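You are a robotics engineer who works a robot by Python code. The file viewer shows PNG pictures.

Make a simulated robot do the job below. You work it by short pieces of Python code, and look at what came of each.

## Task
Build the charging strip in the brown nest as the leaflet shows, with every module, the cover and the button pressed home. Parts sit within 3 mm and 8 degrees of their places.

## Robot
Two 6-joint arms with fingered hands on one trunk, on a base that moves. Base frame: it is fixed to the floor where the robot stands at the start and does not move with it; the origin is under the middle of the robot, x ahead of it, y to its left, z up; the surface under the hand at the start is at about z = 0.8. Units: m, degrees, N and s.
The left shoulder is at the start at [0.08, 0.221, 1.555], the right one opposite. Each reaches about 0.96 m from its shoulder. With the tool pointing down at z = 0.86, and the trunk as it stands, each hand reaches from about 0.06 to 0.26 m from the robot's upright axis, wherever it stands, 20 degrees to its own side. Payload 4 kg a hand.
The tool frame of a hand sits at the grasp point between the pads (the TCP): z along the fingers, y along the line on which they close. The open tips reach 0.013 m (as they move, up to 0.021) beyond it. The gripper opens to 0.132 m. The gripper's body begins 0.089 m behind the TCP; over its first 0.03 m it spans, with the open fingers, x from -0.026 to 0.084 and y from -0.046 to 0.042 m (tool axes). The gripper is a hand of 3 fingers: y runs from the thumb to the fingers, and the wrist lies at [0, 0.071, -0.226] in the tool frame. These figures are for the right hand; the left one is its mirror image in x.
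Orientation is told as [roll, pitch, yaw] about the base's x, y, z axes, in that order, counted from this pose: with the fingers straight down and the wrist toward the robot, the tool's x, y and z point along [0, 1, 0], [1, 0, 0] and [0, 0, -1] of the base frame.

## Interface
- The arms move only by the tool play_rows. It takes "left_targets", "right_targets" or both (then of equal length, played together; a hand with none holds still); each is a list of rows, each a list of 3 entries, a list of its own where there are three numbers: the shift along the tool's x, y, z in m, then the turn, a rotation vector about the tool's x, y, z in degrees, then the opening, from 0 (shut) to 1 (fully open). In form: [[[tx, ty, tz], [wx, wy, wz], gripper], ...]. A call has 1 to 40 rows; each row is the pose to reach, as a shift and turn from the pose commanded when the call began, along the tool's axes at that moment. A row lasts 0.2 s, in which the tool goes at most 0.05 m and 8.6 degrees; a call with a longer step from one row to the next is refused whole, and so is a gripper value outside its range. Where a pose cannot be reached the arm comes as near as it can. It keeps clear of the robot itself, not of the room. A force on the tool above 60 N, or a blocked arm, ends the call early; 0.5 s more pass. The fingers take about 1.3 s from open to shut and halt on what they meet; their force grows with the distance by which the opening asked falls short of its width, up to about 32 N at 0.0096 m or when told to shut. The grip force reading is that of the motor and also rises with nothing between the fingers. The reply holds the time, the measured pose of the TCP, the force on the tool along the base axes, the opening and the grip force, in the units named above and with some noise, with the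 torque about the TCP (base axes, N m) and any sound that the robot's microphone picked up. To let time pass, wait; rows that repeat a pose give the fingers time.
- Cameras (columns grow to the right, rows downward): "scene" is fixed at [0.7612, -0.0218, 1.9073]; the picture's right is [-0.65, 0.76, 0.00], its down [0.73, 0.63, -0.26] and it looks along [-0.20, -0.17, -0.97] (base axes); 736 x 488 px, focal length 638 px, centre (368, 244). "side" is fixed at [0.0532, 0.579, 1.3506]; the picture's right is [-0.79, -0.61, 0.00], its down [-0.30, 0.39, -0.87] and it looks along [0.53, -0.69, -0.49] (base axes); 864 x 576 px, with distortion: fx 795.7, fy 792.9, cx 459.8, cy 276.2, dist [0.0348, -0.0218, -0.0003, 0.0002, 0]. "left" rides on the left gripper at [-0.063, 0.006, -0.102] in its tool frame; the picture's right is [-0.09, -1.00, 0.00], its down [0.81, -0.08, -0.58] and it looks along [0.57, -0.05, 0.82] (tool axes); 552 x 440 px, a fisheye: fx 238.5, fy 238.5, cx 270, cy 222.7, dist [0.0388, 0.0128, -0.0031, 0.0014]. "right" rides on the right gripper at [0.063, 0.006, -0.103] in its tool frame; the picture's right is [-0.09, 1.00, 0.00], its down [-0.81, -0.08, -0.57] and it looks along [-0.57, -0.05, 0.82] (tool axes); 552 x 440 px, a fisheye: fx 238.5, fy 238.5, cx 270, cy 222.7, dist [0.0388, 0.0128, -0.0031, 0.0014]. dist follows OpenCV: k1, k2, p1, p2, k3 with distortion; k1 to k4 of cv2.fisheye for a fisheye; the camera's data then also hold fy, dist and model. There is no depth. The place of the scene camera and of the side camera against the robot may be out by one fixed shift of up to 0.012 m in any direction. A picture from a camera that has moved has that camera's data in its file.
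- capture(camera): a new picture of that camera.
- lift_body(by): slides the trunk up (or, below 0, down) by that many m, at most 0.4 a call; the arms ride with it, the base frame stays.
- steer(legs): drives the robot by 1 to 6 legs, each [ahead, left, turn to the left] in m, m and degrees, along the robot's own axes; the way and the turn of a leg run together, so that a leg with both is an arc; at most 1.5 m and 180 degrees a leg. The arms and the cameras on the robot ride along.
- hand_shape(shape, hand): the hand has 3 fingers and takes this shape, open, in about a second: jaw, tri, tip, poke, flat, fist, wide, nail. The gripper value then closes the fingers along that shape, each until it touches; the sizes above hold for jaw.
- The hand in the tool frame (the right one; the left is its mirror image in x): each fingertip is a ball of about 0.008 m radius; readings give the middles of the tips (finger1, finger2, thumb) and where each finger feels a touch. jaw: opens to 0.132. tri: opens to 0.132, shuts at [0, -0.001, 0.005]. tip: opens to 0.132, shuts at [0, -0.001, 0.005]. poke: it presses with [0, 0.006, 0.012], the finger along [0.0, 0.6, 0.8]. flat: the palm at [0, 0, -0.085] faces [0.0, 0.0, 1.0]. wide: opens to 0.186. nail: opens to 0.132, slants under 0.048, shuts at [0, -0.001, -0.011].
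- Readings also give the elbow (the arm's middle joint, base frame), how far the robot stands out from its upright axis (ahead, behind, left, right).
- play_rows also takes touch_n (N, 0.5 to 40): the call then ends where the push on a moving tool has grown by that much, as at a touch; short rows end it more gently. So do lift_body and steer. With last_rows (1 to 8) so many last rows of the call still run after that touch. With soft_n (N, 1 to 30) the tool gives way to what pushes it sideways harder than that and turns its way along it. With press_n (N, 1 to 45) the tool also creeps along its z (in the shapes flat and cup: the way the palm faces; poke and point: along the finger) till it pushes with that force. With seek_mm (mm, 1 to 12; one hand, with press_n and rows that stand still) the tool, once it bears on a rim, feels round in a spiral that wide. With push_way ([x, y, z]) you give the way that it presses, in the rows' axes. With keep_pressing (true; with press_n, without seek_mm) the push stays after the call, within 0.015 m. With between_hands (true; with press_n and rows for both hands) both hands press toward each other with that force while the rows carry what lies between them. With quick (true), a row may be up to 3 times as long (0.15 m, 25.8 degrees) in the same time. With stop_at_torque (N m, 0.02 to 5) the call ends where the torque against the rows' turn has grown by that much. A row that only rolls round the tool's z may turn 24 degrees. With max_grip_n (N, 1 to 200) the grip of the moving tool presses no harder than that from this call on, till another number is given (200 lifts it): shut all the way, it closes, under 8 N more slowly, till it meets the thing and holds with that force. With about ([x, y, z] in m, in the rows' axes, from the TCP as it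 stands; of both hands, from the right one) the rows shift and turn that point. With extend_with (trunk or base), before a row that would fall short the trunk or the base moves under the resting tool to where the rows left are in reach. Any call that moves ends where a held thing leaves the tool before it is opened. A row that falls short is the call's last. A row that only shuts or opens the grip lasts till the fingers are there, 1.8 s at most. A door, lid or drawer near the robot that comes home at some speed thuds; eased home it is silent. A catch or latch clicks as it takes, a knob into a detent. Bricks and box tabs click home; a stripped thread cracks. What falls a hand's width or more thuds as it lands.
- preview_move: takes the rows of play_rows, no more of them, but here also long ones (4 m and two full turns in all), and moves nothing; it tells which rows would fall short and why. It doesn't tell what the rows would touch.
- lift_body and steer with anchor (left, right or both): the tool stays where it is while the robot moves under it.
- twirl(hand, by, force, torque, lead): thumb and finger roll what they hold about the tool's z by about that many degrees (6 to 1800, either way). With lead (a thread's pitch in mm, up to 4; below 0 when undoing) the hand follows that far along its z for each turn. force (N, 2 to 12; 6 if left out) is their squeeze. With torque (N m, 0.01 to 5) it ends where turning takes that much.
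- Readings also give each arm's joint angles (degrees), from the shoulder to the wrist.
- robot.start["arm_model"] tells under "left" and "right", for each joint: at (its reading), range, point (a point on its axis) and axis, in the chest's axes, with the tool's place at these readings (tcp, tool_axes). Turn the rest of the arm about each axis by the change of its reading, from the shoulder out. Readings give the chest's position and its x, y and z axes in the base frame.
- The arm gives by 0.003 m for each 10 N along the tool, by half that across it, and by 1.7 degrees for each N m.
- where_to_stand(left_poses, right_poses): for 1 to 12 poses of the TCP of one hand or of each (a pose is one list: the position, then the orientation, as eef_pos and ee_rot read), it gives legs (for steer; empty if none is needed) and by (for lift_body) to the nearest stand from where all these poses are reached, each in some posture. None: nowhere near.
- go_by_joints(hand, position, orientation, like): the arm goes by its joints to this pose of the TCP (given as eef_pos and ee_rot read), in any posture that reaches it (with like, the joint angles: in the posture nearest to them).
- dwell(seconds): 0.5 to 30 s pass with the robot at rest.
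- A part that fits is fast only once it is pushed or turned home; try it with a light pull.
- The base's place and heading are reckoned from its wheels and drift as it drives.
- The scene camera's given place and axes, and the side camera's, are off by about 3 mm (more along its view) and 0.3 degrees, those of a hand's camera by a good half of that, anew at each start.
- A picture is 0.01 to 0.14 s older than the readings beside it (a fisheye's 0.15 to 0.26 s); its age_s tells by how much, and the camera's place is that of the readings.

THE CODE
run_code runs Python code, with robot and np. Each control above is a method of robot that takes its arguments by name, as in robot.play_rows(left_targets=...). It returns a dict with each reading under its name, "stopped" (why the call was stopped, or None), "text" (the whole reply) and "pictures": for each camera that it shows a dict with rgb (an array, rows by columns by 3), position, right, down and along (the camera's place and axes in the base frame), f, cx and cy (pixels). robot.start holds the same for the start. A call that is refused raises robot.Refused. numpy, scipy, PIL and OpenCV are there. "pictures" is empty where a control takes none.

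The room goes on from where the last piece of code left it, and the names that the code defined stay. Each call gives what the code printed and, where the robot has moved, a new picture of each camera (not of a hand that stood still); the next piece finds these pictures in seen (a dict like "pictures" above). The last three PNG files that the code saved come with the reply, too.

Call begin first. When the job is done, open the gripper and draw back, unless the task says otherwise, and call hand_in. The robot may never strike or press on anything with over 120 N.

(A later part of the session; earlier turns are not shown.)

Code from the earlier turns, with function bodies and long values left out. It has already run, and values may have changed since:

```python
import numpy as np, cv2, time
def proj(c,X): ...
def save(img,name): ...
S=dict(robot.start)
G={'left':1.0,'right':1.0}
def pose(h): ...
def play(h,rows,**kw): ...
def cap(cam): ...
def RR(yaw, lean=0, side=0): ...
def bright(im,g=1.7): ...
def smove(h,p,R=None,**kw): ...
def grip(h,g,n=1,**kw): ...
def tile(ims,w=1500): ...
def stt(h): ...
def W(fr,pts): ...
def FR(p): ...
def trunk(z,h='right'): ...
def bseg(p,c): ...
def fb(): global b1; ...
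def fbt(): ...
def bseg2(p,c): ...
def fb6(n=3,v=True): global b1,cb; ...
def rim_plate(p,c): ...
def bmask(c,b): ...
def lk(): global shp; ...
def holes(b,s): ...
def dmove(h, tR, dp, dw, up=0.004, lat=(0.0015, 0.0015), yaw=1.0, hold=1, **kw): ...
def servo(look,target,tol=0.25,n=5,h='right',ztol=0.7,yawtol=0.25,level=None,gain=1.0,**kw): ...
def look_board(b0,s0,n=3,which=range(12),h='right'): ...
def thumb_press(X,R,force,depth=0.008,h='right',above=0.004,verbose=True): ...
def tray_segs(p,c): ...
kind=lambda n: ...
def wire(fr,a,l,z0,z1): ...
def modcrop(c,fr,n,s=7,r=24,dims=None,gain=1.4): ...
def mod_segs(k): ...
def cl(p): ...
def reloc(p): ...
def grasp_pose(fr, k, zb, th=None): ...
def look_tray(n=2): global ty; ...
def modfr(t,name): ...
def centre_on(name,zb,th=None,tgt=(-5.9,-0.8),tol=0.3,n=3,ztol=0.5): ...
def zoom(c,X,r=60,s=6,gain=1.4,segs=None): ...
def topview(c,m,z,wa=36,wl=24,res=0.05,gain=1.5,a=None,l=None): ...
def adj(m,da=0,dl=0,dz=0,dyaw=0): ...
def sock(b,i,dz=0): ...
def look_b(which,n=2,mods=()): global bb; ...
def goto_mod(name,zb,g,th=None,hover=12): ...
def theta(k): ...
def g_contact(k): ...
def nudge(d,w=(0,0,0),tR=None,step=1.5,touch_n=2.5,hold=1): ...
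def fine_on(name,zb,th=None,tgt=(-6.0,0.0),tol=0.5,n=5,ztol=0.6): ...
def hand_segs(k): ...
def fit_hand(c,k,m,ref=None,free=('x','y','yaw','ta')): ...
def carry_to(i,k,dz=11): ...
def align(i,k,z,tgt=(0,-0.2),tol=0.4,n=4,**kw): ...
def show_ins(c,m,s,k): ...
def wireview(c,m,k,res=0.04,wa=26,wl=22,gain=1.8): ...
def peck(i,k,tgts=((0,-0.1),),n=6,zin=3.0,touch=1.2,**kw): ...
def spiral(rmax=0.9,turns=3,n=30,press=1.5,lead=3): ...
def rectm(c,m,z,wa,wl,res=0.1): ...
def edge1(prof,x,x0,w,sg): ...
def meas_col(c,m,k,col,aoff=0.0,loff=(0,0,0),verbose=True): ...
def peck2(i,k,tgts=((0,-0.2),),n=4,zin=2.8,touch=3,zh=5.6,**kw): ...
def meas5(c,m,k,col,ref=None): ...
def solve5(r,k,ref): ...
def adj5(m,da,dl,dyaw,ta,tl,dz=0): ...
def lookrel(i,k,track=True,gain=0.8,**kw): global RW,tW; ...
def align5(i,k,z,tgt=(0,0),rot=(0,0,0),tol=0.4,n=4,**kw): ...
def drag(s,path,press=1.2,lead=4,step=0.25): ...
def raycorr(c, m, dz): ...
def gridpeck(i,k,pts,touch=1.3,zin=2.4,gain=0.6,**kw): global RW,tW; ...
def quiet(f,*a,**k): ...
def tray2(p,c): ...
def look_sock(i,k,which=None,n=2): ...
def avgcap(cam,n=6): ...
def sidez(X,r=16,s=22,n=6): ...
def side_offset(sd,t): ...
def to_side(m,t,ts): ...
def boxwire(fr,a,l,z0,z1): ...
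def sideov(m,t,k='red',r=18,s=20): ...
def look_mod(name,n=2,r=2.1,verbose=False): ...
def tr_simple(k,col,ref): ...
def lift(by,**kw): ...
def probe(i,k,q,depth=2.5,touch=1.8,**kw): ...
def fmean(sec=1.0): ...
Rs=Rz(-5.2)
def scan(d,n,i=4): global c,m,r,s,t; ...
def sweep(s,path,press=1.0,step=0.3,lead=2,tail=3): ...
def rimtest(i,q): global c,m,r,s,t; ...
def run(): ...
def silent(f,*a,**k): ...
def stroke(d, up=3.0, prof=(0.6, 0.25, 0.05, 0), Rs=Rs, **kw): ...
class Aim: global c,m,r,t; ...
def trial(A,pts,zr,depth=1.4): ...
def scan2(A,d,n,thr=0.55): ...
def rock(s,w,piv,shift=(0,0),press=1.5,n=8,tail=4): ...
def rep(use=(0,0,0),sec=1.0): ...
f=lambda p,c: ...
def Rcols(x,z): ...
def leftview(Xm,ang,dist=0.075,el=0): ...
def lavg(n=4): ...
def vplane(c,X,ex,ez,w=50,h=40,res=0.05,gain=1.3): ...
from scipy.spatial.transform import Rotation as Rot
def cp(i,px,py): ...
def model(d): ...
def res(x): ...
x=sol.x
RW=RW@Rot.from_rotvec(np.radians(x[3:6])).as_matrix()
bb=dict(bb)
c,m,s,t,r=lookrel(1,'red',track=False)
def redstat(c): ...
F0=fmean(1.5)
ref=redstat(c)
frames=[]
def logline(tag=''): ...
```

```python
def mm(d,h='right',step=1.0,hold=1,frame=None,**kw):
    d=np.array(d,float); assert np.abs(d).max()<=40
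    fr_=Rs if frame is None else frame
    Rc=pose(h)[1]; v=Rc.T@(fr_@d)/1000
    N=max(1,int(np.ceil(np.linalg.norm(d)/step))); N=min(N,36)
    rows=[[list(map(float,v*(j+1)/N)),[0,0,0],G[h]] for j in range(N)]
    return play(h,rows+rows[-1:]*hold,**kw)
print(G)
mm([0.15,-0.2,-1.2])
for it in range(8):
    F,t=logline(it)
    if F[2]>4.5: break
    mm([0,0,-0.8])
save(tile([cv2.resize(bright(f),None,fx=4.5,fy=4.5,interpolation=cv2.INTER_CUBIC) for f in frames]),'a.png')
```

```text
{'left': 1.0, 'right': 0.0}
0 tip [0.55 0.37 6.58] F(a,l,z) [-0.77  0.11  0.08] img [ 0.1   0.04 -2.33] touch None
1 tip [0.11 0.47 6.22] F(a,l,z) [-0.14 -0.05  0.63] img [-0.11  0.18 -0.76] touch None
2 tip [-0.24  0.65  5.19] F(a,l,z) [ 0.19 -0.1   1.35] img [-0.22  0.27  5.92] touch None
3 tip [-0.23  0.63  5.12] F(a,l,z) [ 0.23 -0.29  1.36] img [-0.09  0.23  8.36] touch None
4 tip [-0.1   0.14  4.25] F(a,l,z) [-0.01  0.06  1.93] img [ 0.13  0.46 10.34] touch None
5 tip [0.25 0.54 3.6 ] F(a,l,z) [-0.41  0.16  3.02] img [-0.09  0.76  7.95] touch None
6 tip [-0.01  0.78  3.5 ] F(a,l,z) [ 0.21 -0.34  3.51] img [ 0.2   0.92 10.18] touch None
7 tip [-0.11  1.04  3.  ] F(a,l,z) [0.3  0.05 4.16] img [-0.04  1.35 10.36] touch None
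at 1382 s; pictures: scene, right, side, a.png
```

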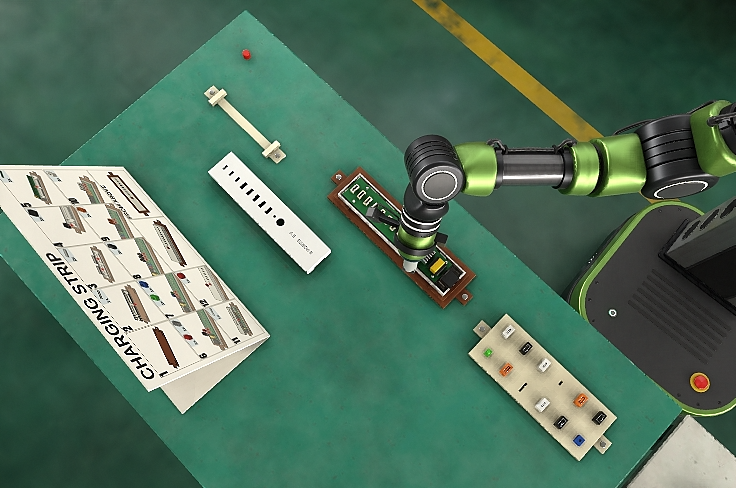

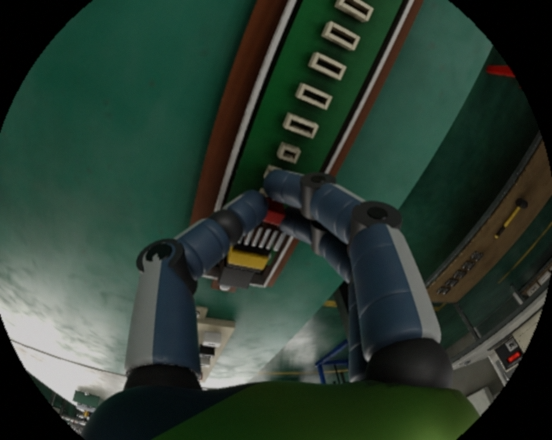

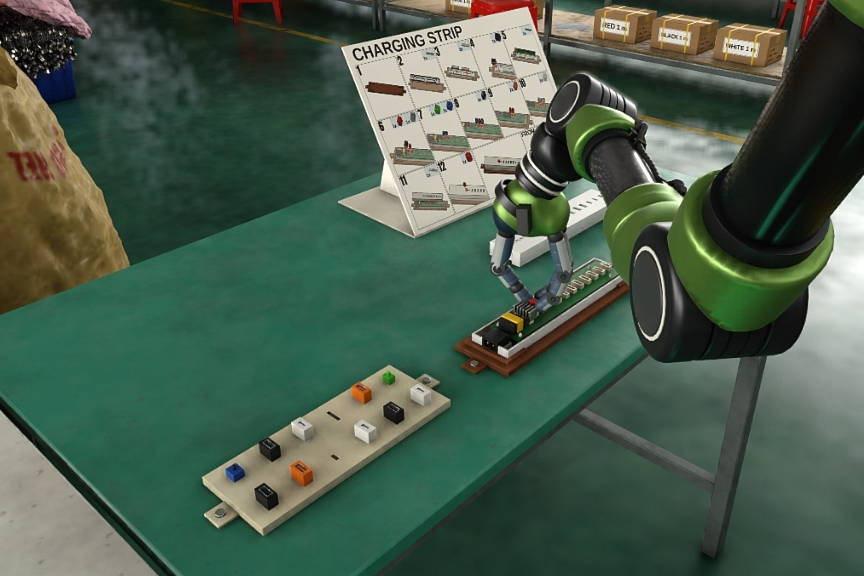

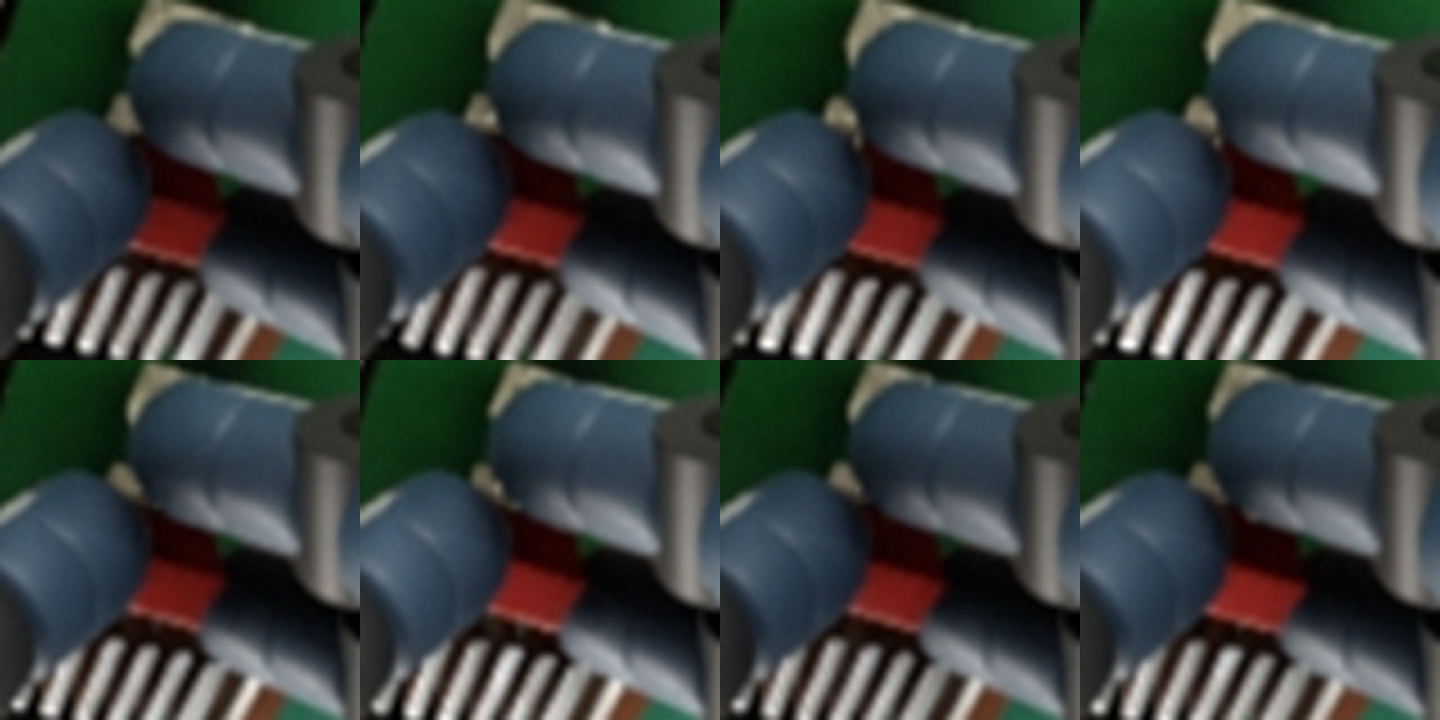

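```python
frames=[]
for it in range(6):
    F,t=logline(it)
    print('     tips',S['right_fingertips'],S.get('right_touch'))
    if F[2]>7.5: break
    r_=mm([0,-0.1,-0.9])
    if 'heard' in r_['text']: print([l for l in r_['text'].split('\n') if 'heard' in l]); 
save(tile([cv2.resize(bright(f),None,fx=4.5,fy=4.5,interpolation=cv2.INTER_CUBIC) for f in frames]),'a.png')
```

```text
0 tip [0.16 0.66 2.61] F(a,l,z) [-0.31 -0.09  4.47] img [ 0.16  1.71 20.65] touch None
     tips [[0.0123, 0.0046, 0.004], [-0.012, 0.0102, 0.004], [0.0008, -0.0113, 0.0027]] None
1 tip [0.3  0.62 1.79] F(a,l,z) [-0.18 -0.22  4.91] img [ 0.13  2.4  31.41] touch None
     tips [[0.0123, 0.0046, 0.004], [-0.012, 0.0102, 0.004], [0.0008, -0.0113, 0.0027]] None
2 tip [-0.27  0.71 -0.38] F(a,l,z) [-0.82  0.26  4.05] img [-1.32  7.54 98.9 ] touch None
     tips [[0.0123, 0.0046, 0.004], [-0.0124, 0.0075, 0.0052], [-0.0005, -0.0097, 0.0027]] None
3 tip [-0.47  0.31 -0.52] F(a,l,z) [-2.03  0.61  5.19] img [ -1.59   7.98 111.04] touch None
     tips [[0.0123, 0.0046, 0.004], [-0.0124, 0.009, 0.0059], [-0.0002, -0.0097, 0.0042]] None
4 tip [-0.58  0.3  -0.79] F(a,l,z) [-2.16  0.42  5.38] img [ 1.11  8.91 96.09] touch None
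     tips [[0.0114, 0.0038, 0.0032], [-0.0124, 0.009, 0.0059], [-0.0002, -0.0097, 0.0042]] None
5 tip [-0.7   0.21 -1.17] F(a,l,z) [-1.5   0.55  6.1 ] img [  1.87   9.05 107.57] touch None
     tips [[0.0118, 0.003, 0.0025], [-0.0116, 0.0097, 0.0063], [-0.0002, -0.0097, 0.0042]] None
at 1394 s; pictures: scene, right, side, a.png
```

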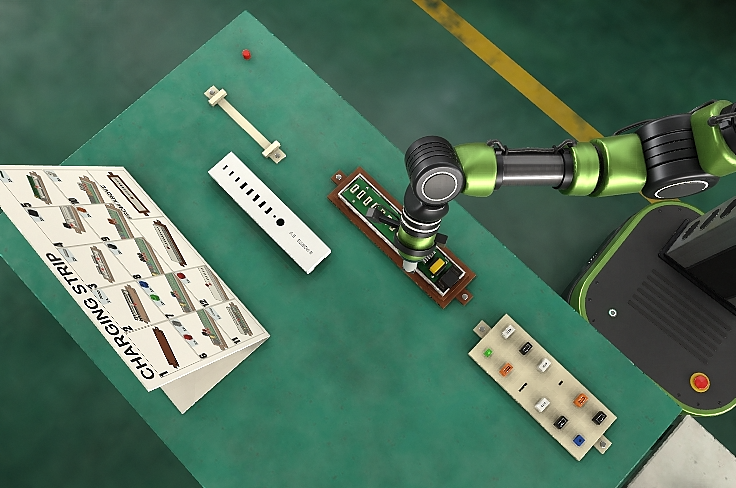

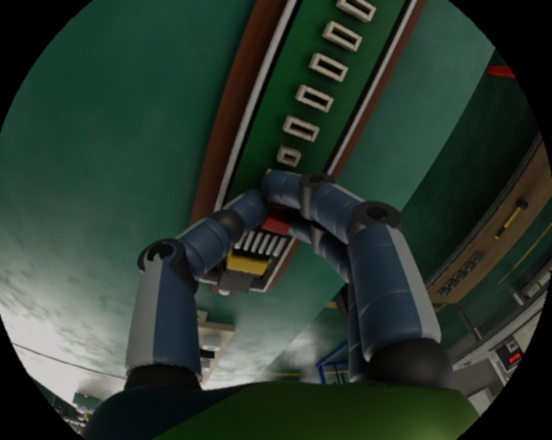

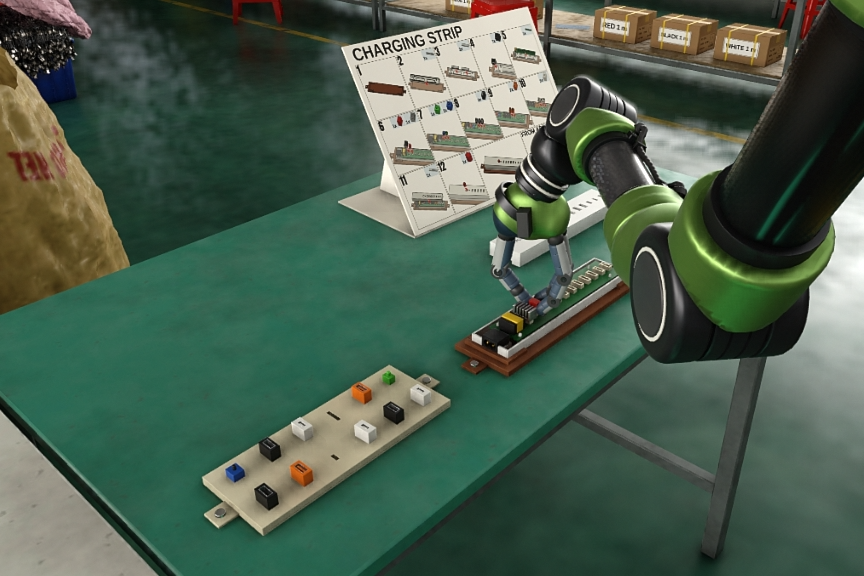

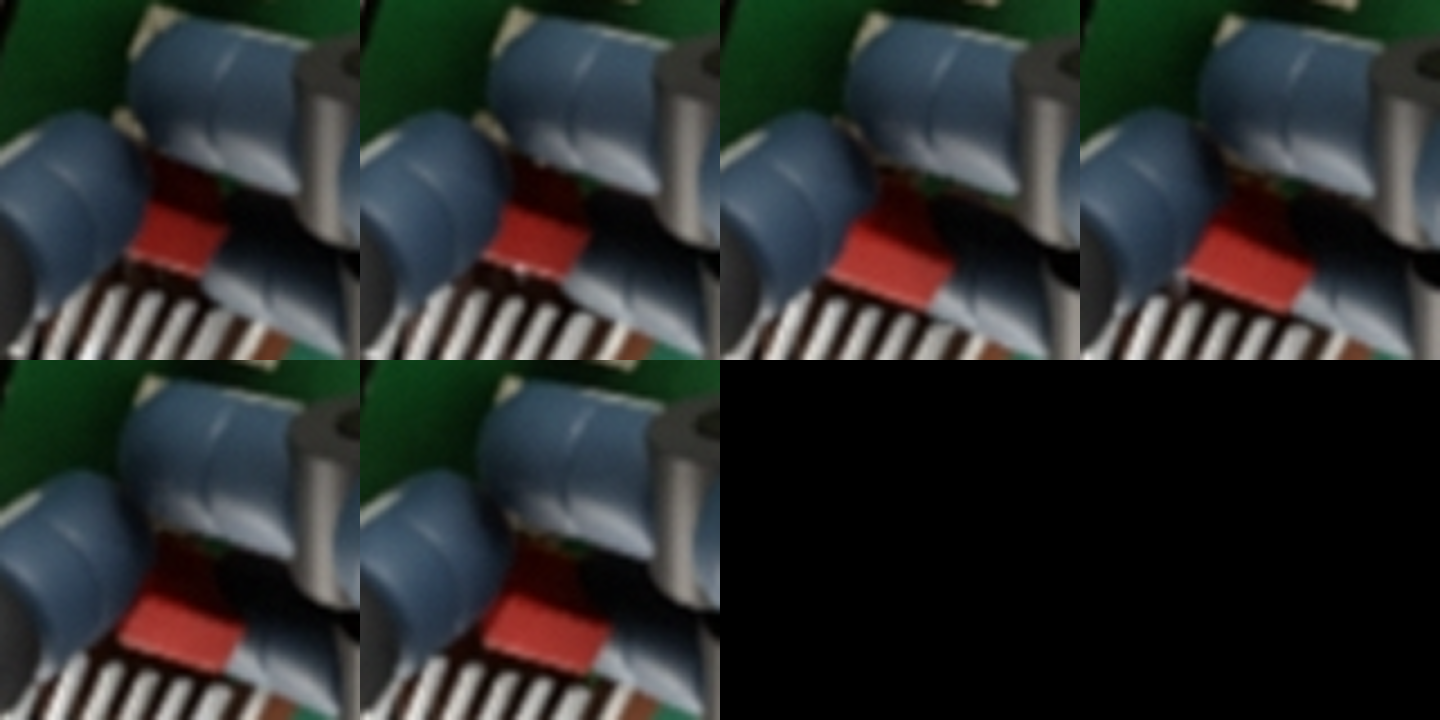

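```python
def ravg(cam,n=6):
    cs=[cap(cam) for _ in range(n)]
    c=dict(cs[-1]); c['rgb']=np.mean([x['rgb'].astype(float) for x in cs],0).round().astype(np.uint8)
    return c
c,m,s,t,r=lookrel(1,'red',track=False)
cr=dict(c); cr['rgb']=ravg('right',6)['rgb']
sd=ravg('side',8)
def drawbox(im,c,fr,a,l,z0,z1,x0,y0,sc,col):
    P=np.array([[sa*a,sl*l,z] for z in (z0,z1) for sa,sl in ((1,1),(1,-1),(-1,-1),(-1,1))])
    uv=(proj(c,W(FR(fr),P))-[x0,y0]+0.5)*sc
    for i,j in ((0,1),(1,2),(2,3),(3,0),(4,5),(5,6),(6,7),(7,4),(0,4),(1,5),(2,6),(3,7)):
        cv2.line(im,tuple(int(v) for v in uv[i]),tuple(int(v) for v in uv[j]),col,1)
def cropz(c,X,r,sc,gain=1.5):
    u=proj(c,np.array(X)[None])[0]; x0=int(u[0]-r); y0=int(u[1]-r)
    im=cv2.resize(bright(c['rgb'][y0:y0+2*r,x0:x0+2*r],gain),None,fx=sc,fy=sc,interpolation=cv2.INTER_CUBIC)
    return np.ascontiguousarray(im),x0,y0
X=W(FR(s),[[0,0,10]])[0]
print(X,s)
im,x0,y0=cropz(cr,X,40,9,1.9)
im2=im.copy()
drawbox(im2,cr,s,7,4,5,16.5,x0,y0,9,(0,255,0))
drawbox(im2,cr,sock(bb,0),13,7,0,14,x0,y0,9,(255,255,0))
drawbox(im2,cr,s,6.5,4,-5.65,0,x0,y0,9,(0,255,255))
save(np.hstack([im,im2]),'a.png')
sub=sd['rgb'][285:345,495:565]
save(cv2.resize(bright(sub,1.4),None,fx=16,fy=16,interpolation=cv2.INTER_CUBIC),'b.png')
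```

```text
tip [-0.49  0.26 -0.94] rot [-0.3  0.2  0.1] drift None gf 3.9 F [-1.8, 0.2, 8.8] fit 310 0.18
[ 0.4861 -0.127   0.8367] {'x': np.float64(486.1456939551536), 'y': np.float64(-127.0314726532313), 'z': np.float64(826.738285181126), 'yaw': -5.120286810656688, '_n': 310, '_e': 0.18438536624480426, 'b': {'x': 481.9424773991496, 'y': -173.94000245341482, 'yaw': -5.120286810656688, 'z': 821.491664883358, 'ta': -0.484953627097364, 'tl': 0.0, '_n': 310, '_e': 0.18438536624480426, '_off': array([[0., 0., 0.]]), '_M': [array([[  8.    ,   0.0833, 283.9875, 159.023 ,   0.3147,  -0.9492],
       [  8.    ,   0.25  , 285.4424, 159.3316,   0.3156,  -0.9489],
       [  8.    ,   0.4167, 286.8904, 159.6456,   0.3166,  -0.9486],
       ...,
       [ 55.    ,   0.0238, 373.287 ,   6.2691,  -0.5394,   0.8421],
       [ 55.    ,   0.0714, 372.0199,   5.4634,  -0.5369,   0.8436],
       [ 55.    ,   0.119 , 370.7763,   4.6099,  -0.5345,   0.8452]], shape=(310, 6))]}}
at 1395 s; pictures: scene, side, a.png, b.png
```

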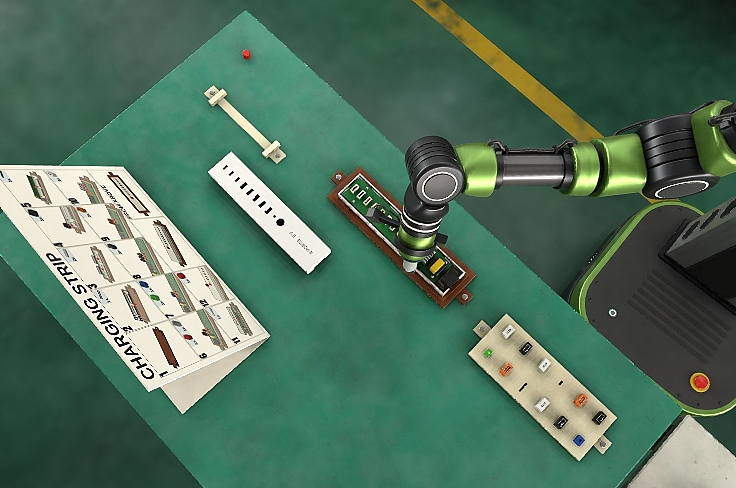

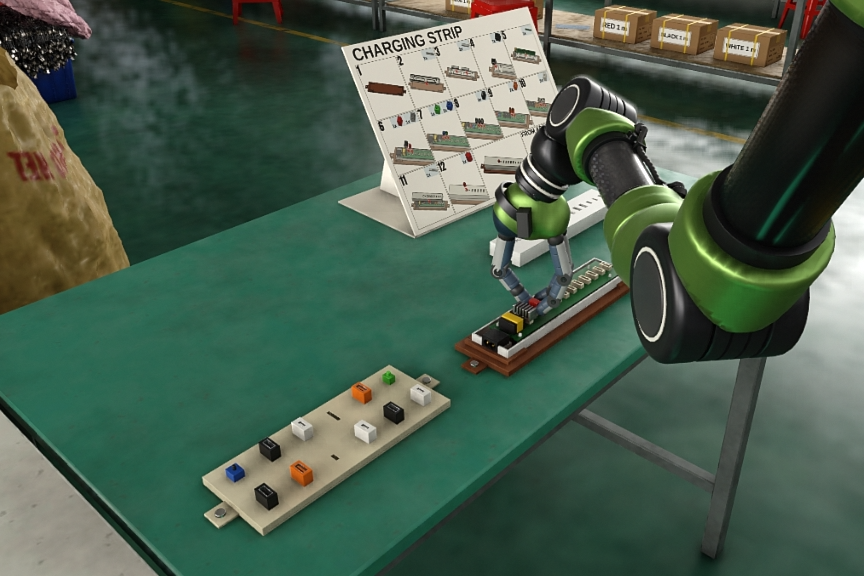

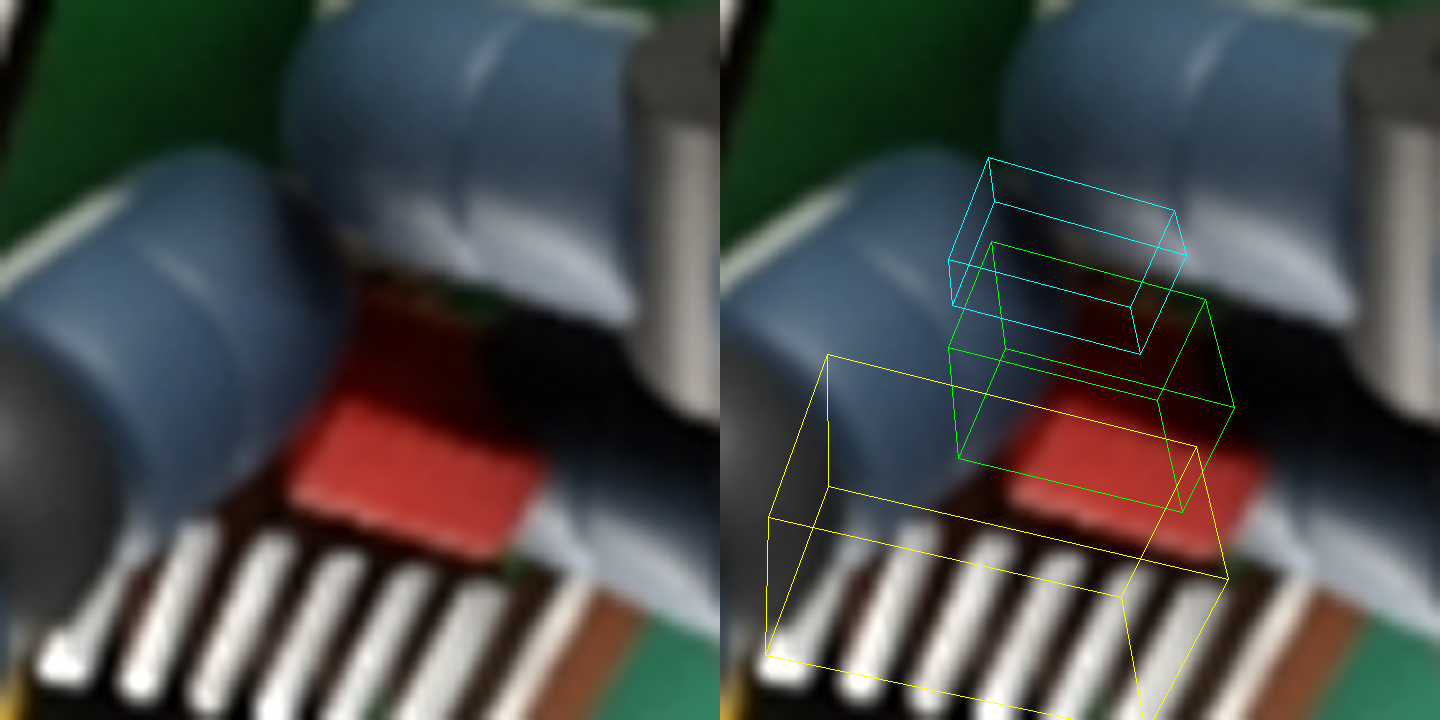

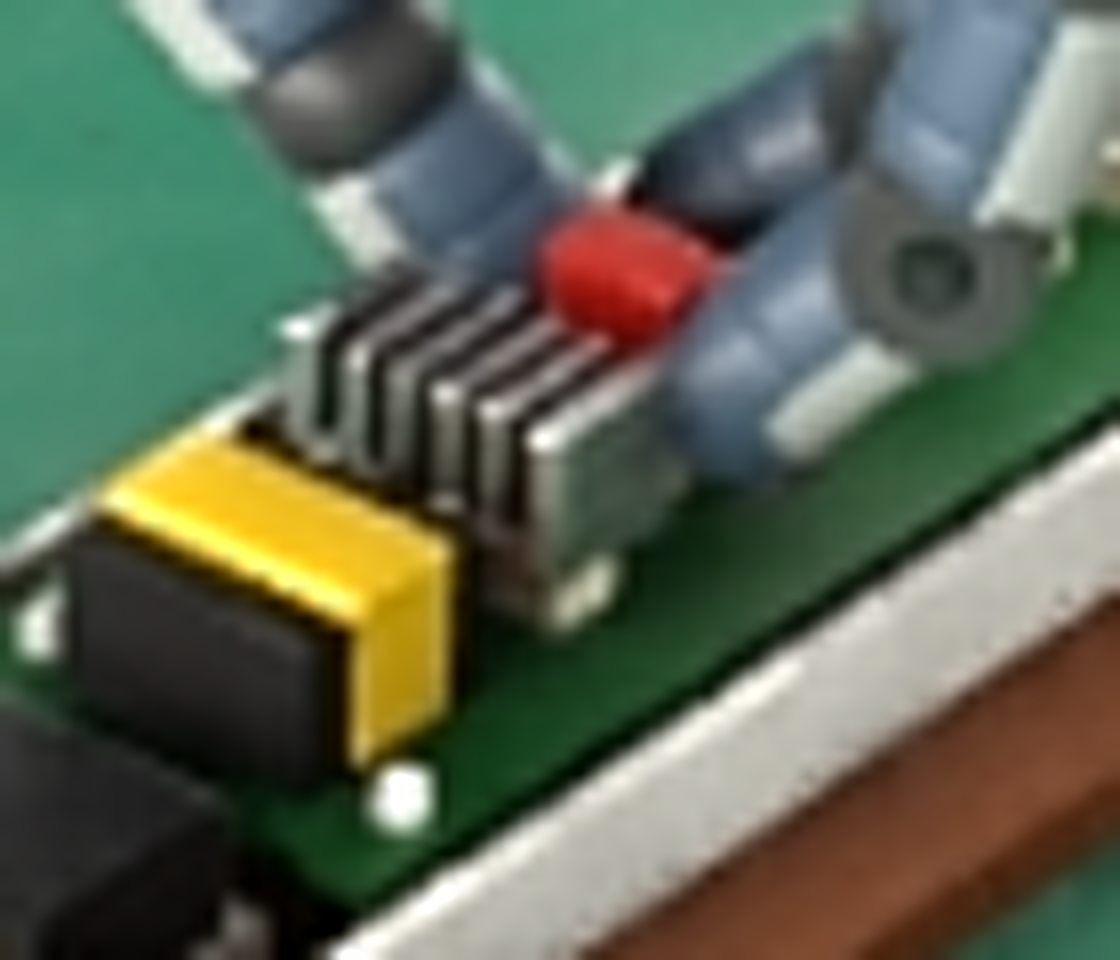

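```python
frames=[]
for it in range(5):
    mm([0,0,1.5])
    F,t=logline(it)
    print('     tips',S['right_fingertips'],S.get('right_touch'),S['right_grasp_force'])
save(tile([cv2.resize(bright(f),None,fx=4.5,fy=4.5,interpolation=cv2.INTER_CUBIC) for f in frames]),'a.png')
```

```text
0 tip [-0.34  0.29 -0.85] F(a,l,z) [-1.69  1.1   8.04] img [  1.47   9.83 103.22] touch None
     tips [[0.012, 0.004, 0.004], [-0.0116, 0.0097, 0.0063], [-0.0002, -0.0097, 0.0042]] None 3.6
1 tip [-0.03  0.43 -0.43] F(a,l,z) [-0.5   0.73  4.46] img [  1.32  10.25 101.64] touch None
     tips [[0.012, 0.004, 0.004], [-0.0116, 0.0097, 0.0063], [-0.0002, -0.0097, 0.0042]] None 4.0
2 tip [-0.23  0.58 -0.04] F(a,l,z) [ 0.78 -0.28  2.35] img [ 0.88 10.9  94.12] touch None
     tips [[0.012, 0.004, 0.004], [-0.0116, 0.0097, 0.0063], [-0.0002, -0.0097, 0.0042]] None 3.9
3 tip [-0.74  0.47  0.97] F(a,l,z) [ 0.19 -0.11 -0.08] img [-0.24 11.95 75.75] touch None
     tips [[0.0126, 0.005, 0.0038], [-0.0116, 0.0097, 0.0063], [-0.0002, -0.0097, 0.0042]] None 3.5
>> heard: pop
4 tip [-0.94 -1.26  1.78] F(a,l,z) [-0.2  -2.39  0.39] img [ -5.97  14.73 -31.16] touch None
     tips [[0.0124, 0.0043, 0.0044], [-0.0122, 0.0066, 0.0045], [0.0, -0.0086, 0.0023]] None 3.9
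at 1405 s; pictures: scene, right, side, a.png
```

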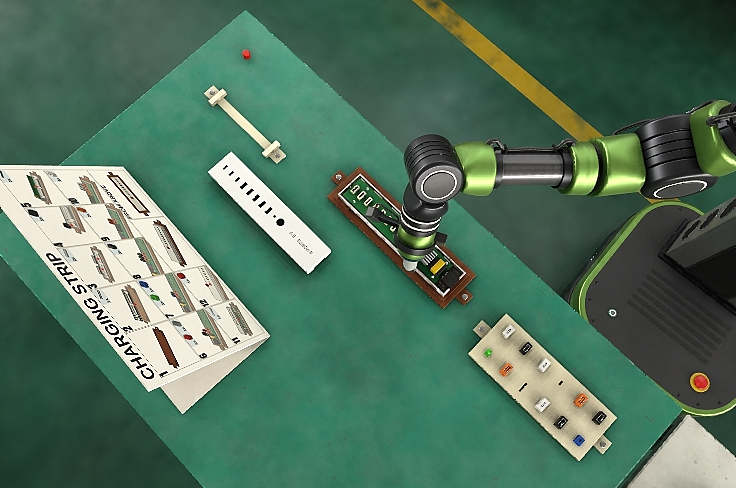

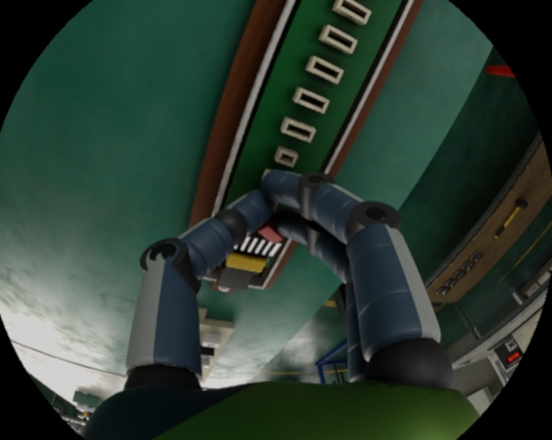

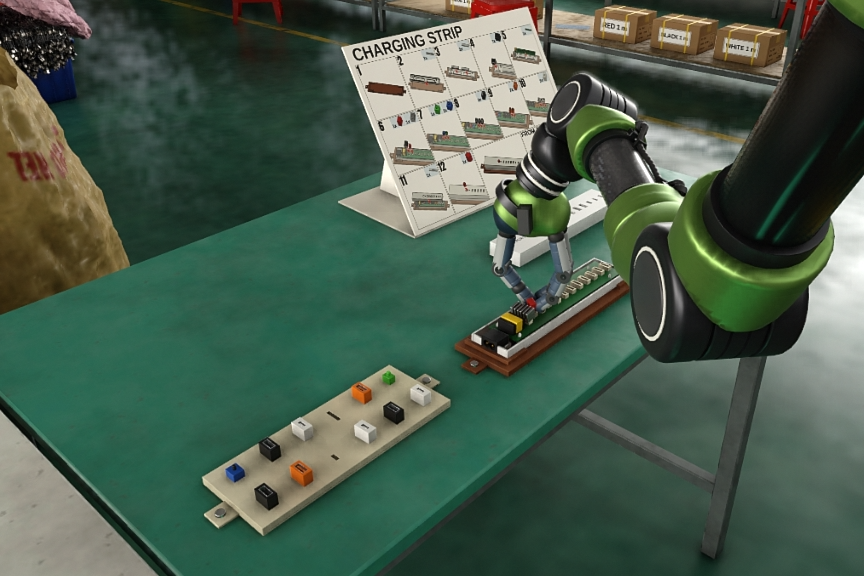

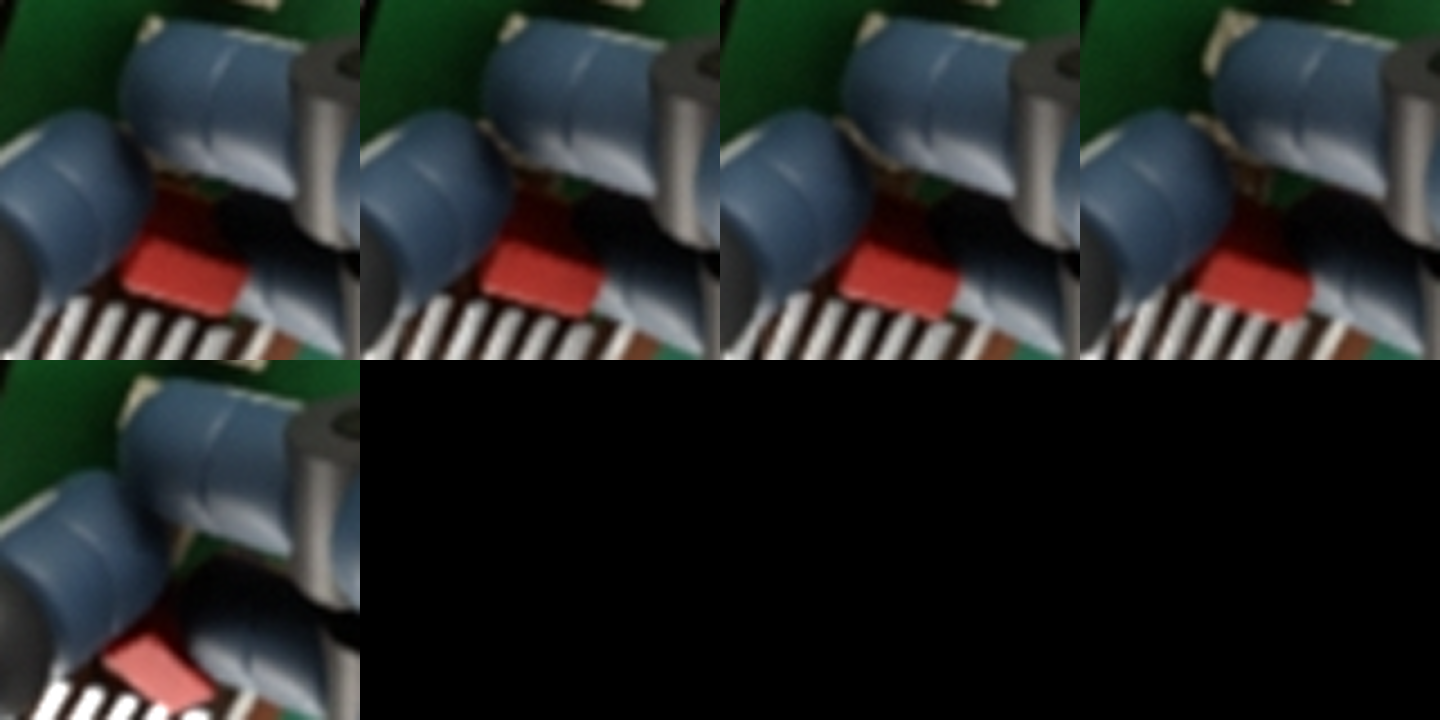

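```python
cr=ravg('right',5); sd=ravg('side',8); sc_=ravg('scene',6)
save(cv2.resize(bright(cr['rgb'][170:300,195:335],1.8),None,fx=8,fy=8,interpolation=cv2.INTER_CUBIC),'a.png')
save(cv2.resize(bright(sd['rgb'][280:365,470:575],1.4),None,fx=12,fy=12,interpolation=cv2.INTER_CUBIC),'b.png')
save(cv2.resize(bright(sc_['rgb'][235:310,400:480],1.4),None,fx=12,fy=12,interpolation=cv2.INTER_CUBIC),'c.png')
r=robot.dwell(seconds=1); print(r['text'])
```

```text
time_s: 1405.9
left_eef_pos: [0.8471, 1.0823, 1.4064]
left_ee_rot: [-1.7, -75.1, 30.8]
left_force: [-0.2, 0.9, 0.8]
left_mean force: [-0.13, -0.19, -0.08]
left_moment: [-0.01, 0.0, -0.01]
left_opening: 0.1322
left_grasp_force: 0.1
left_shape: jaw
left_fingertips: [[-0.0128, 0.0738, 0.0052], [0.0117, 0.0736, 0.005], [0.0003, -0.0756, 0.0034]]
left_joint angles: [30.8, 77.8, 0.0, 51.0, 0.8, -93.5, -0.1]
left_elbow: [0.4153, 0.8429, 1.3496]
right_eef_pos: [0.4871, -0.1341, 0.8431]
right_ee_rot: [-2.6, -5.4, -158.9]
right_force: [-0.9, -2.0, 0.0]
right_mean force: [-0.42, -2.51, 0.19]
right_moment: [-0.01, 0.05, 0.02]
right_opening: 0.0006
right_grasp_force: 3.9
right_shape: jaw
right_fingertips: [[0.0124, 0.0043, 0.0044], [-0.0122, 0.0066, 0.0045], [0.0, -0.0086, 0.0023]]
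right_touch: [-, [-0.0147, 0.0035, 0.0051], [-0.0053, -0.0049, 0.0032]]
right_joint angles: [45.2, 22.2, 0.0, 77.0, 32.6, -86.9, 115.5]
right_elbow: [0.207, 0.0871, 1.0589]
trunk travel left (down, up): [-0.643, 0.197]
robot x, y, heading: [0.0067, 0.4398, -1.1]
stands out: [0.867, 0.29, 0.695, 0.653]
chest position: [0.0105, 0.4376, 1.3924]
chest axes: [[0.9998, -0.0188, -0.0031], [0.0188, 0.9998, 0.0001], [0.0031, -0.0002, 1.0]]
at 1406 s; pictures: scene, side, a.png, b.png, c.png
```

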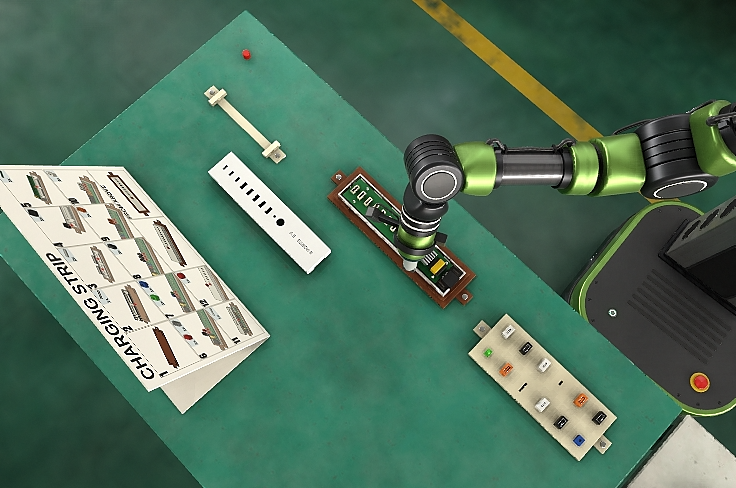

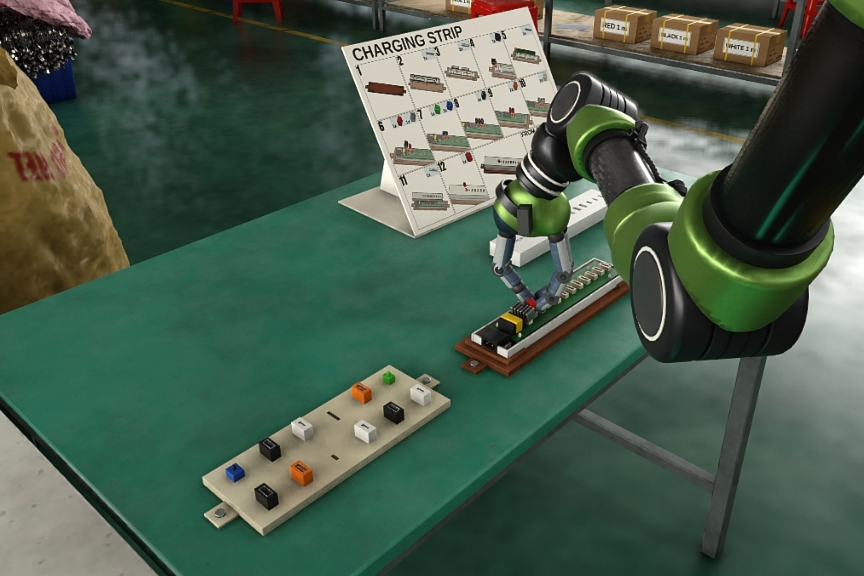

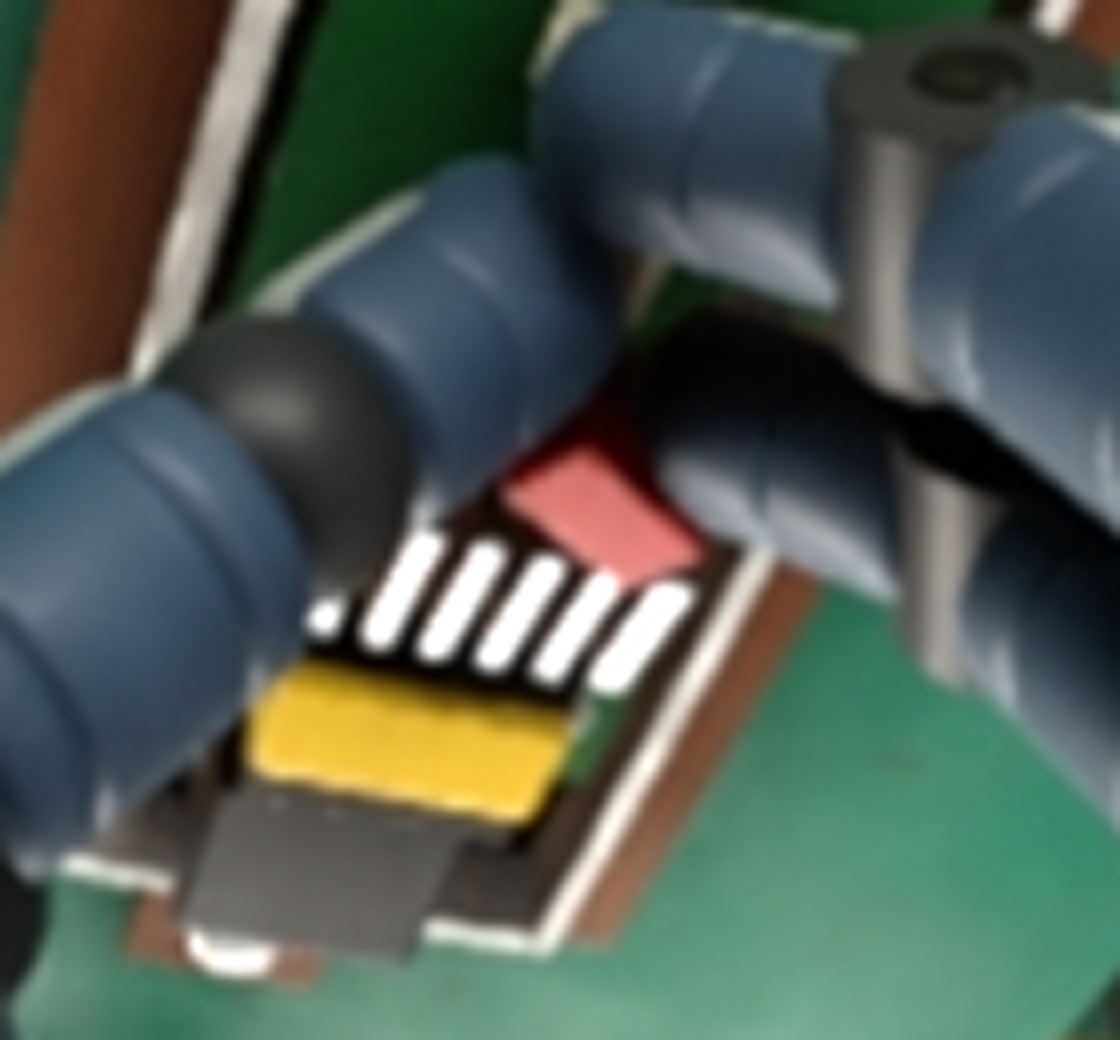

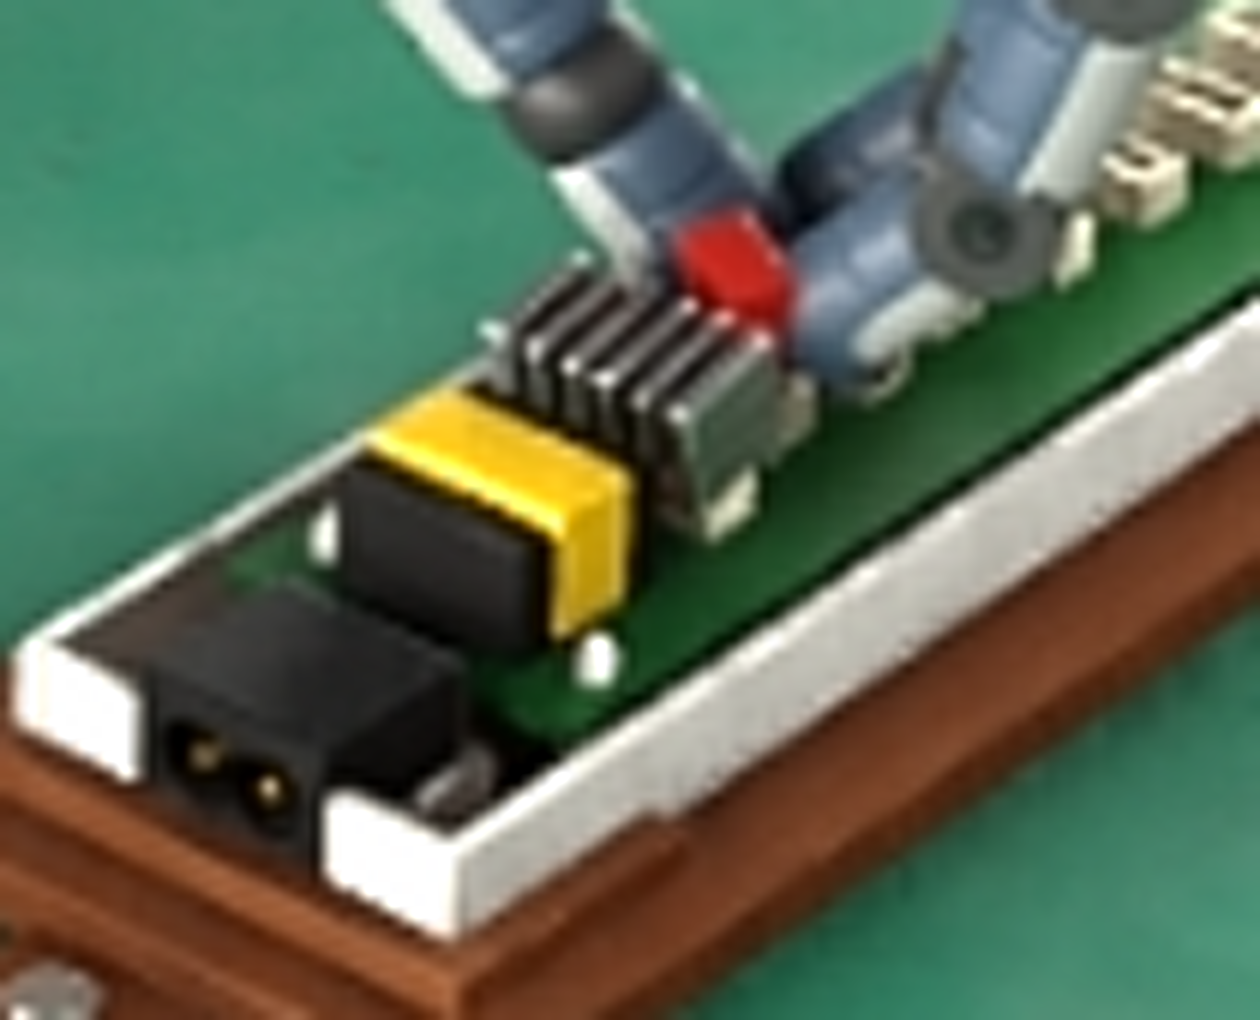

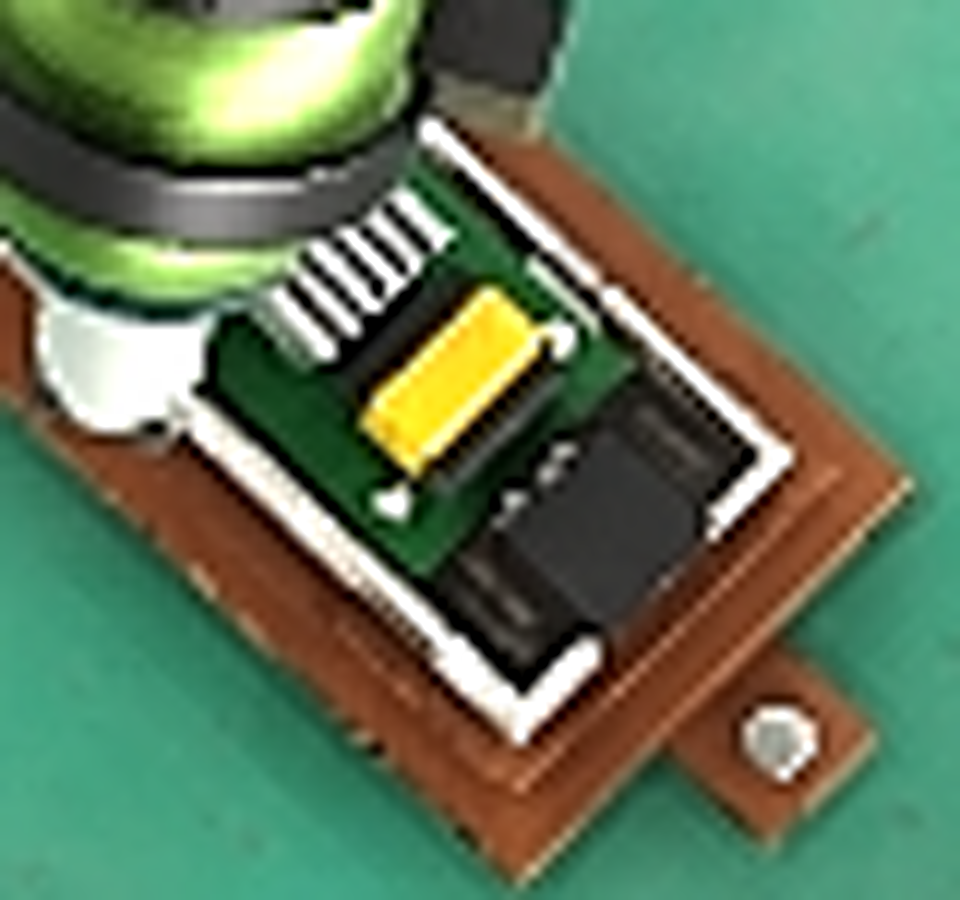

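```python
def both(tag=None,gain=1.7):
    cr=ravg('right',2); sd=ravg('side',3)
    a=cv2.resize(bright(cr['rgb'][175:265,230:320],gain),None,fx=4,fy=4,interpolation=cv2.INTER_CUBIC)
    b=cv2.resize(bright(sd['rgb'][285:345,498:558],1.4),None,fx=6,fy=6,interpolation=cv2.INTER_CUBIC)
    return np.vstack([a,b])
fr_=[]
for g in (0.035,0.07,0.11):
    grip('right',g,n=3)
    F=fmean(0.6)-F0
    print(g,np.round(Rs.T@F,2),S['right_fingertips'],S.get('right_touch'),S['right_grasp_force'])
    fr_.append(both())
save(np.hstack(fr_),'a.png')
```

```text
0.035 [-0.18 -0.22  0.26] [[0.0116, 0.0047, 0.0043], [-0.0112, 0.0105, 0.0056], [0.0005, -0.01, 0.0031]] None 0.0
0.07 [-0.21 -0.23 -0.03] [[0.0121, 0.0119, 0.0054], [-0.0119, 0.0118, 0.0048], [0.0004, -0.0141, 0.0035]] None 0.0
0.11 [-0.21  0.03 -0.27] [[0.0123, 0.0149, 0.0054], [-0.0119, 0.0153, 0.0052], [-0.0002, -0.0159, 0.0039]] None 0.0
at 1411 s; pictures: scene, right, side, a.png
```

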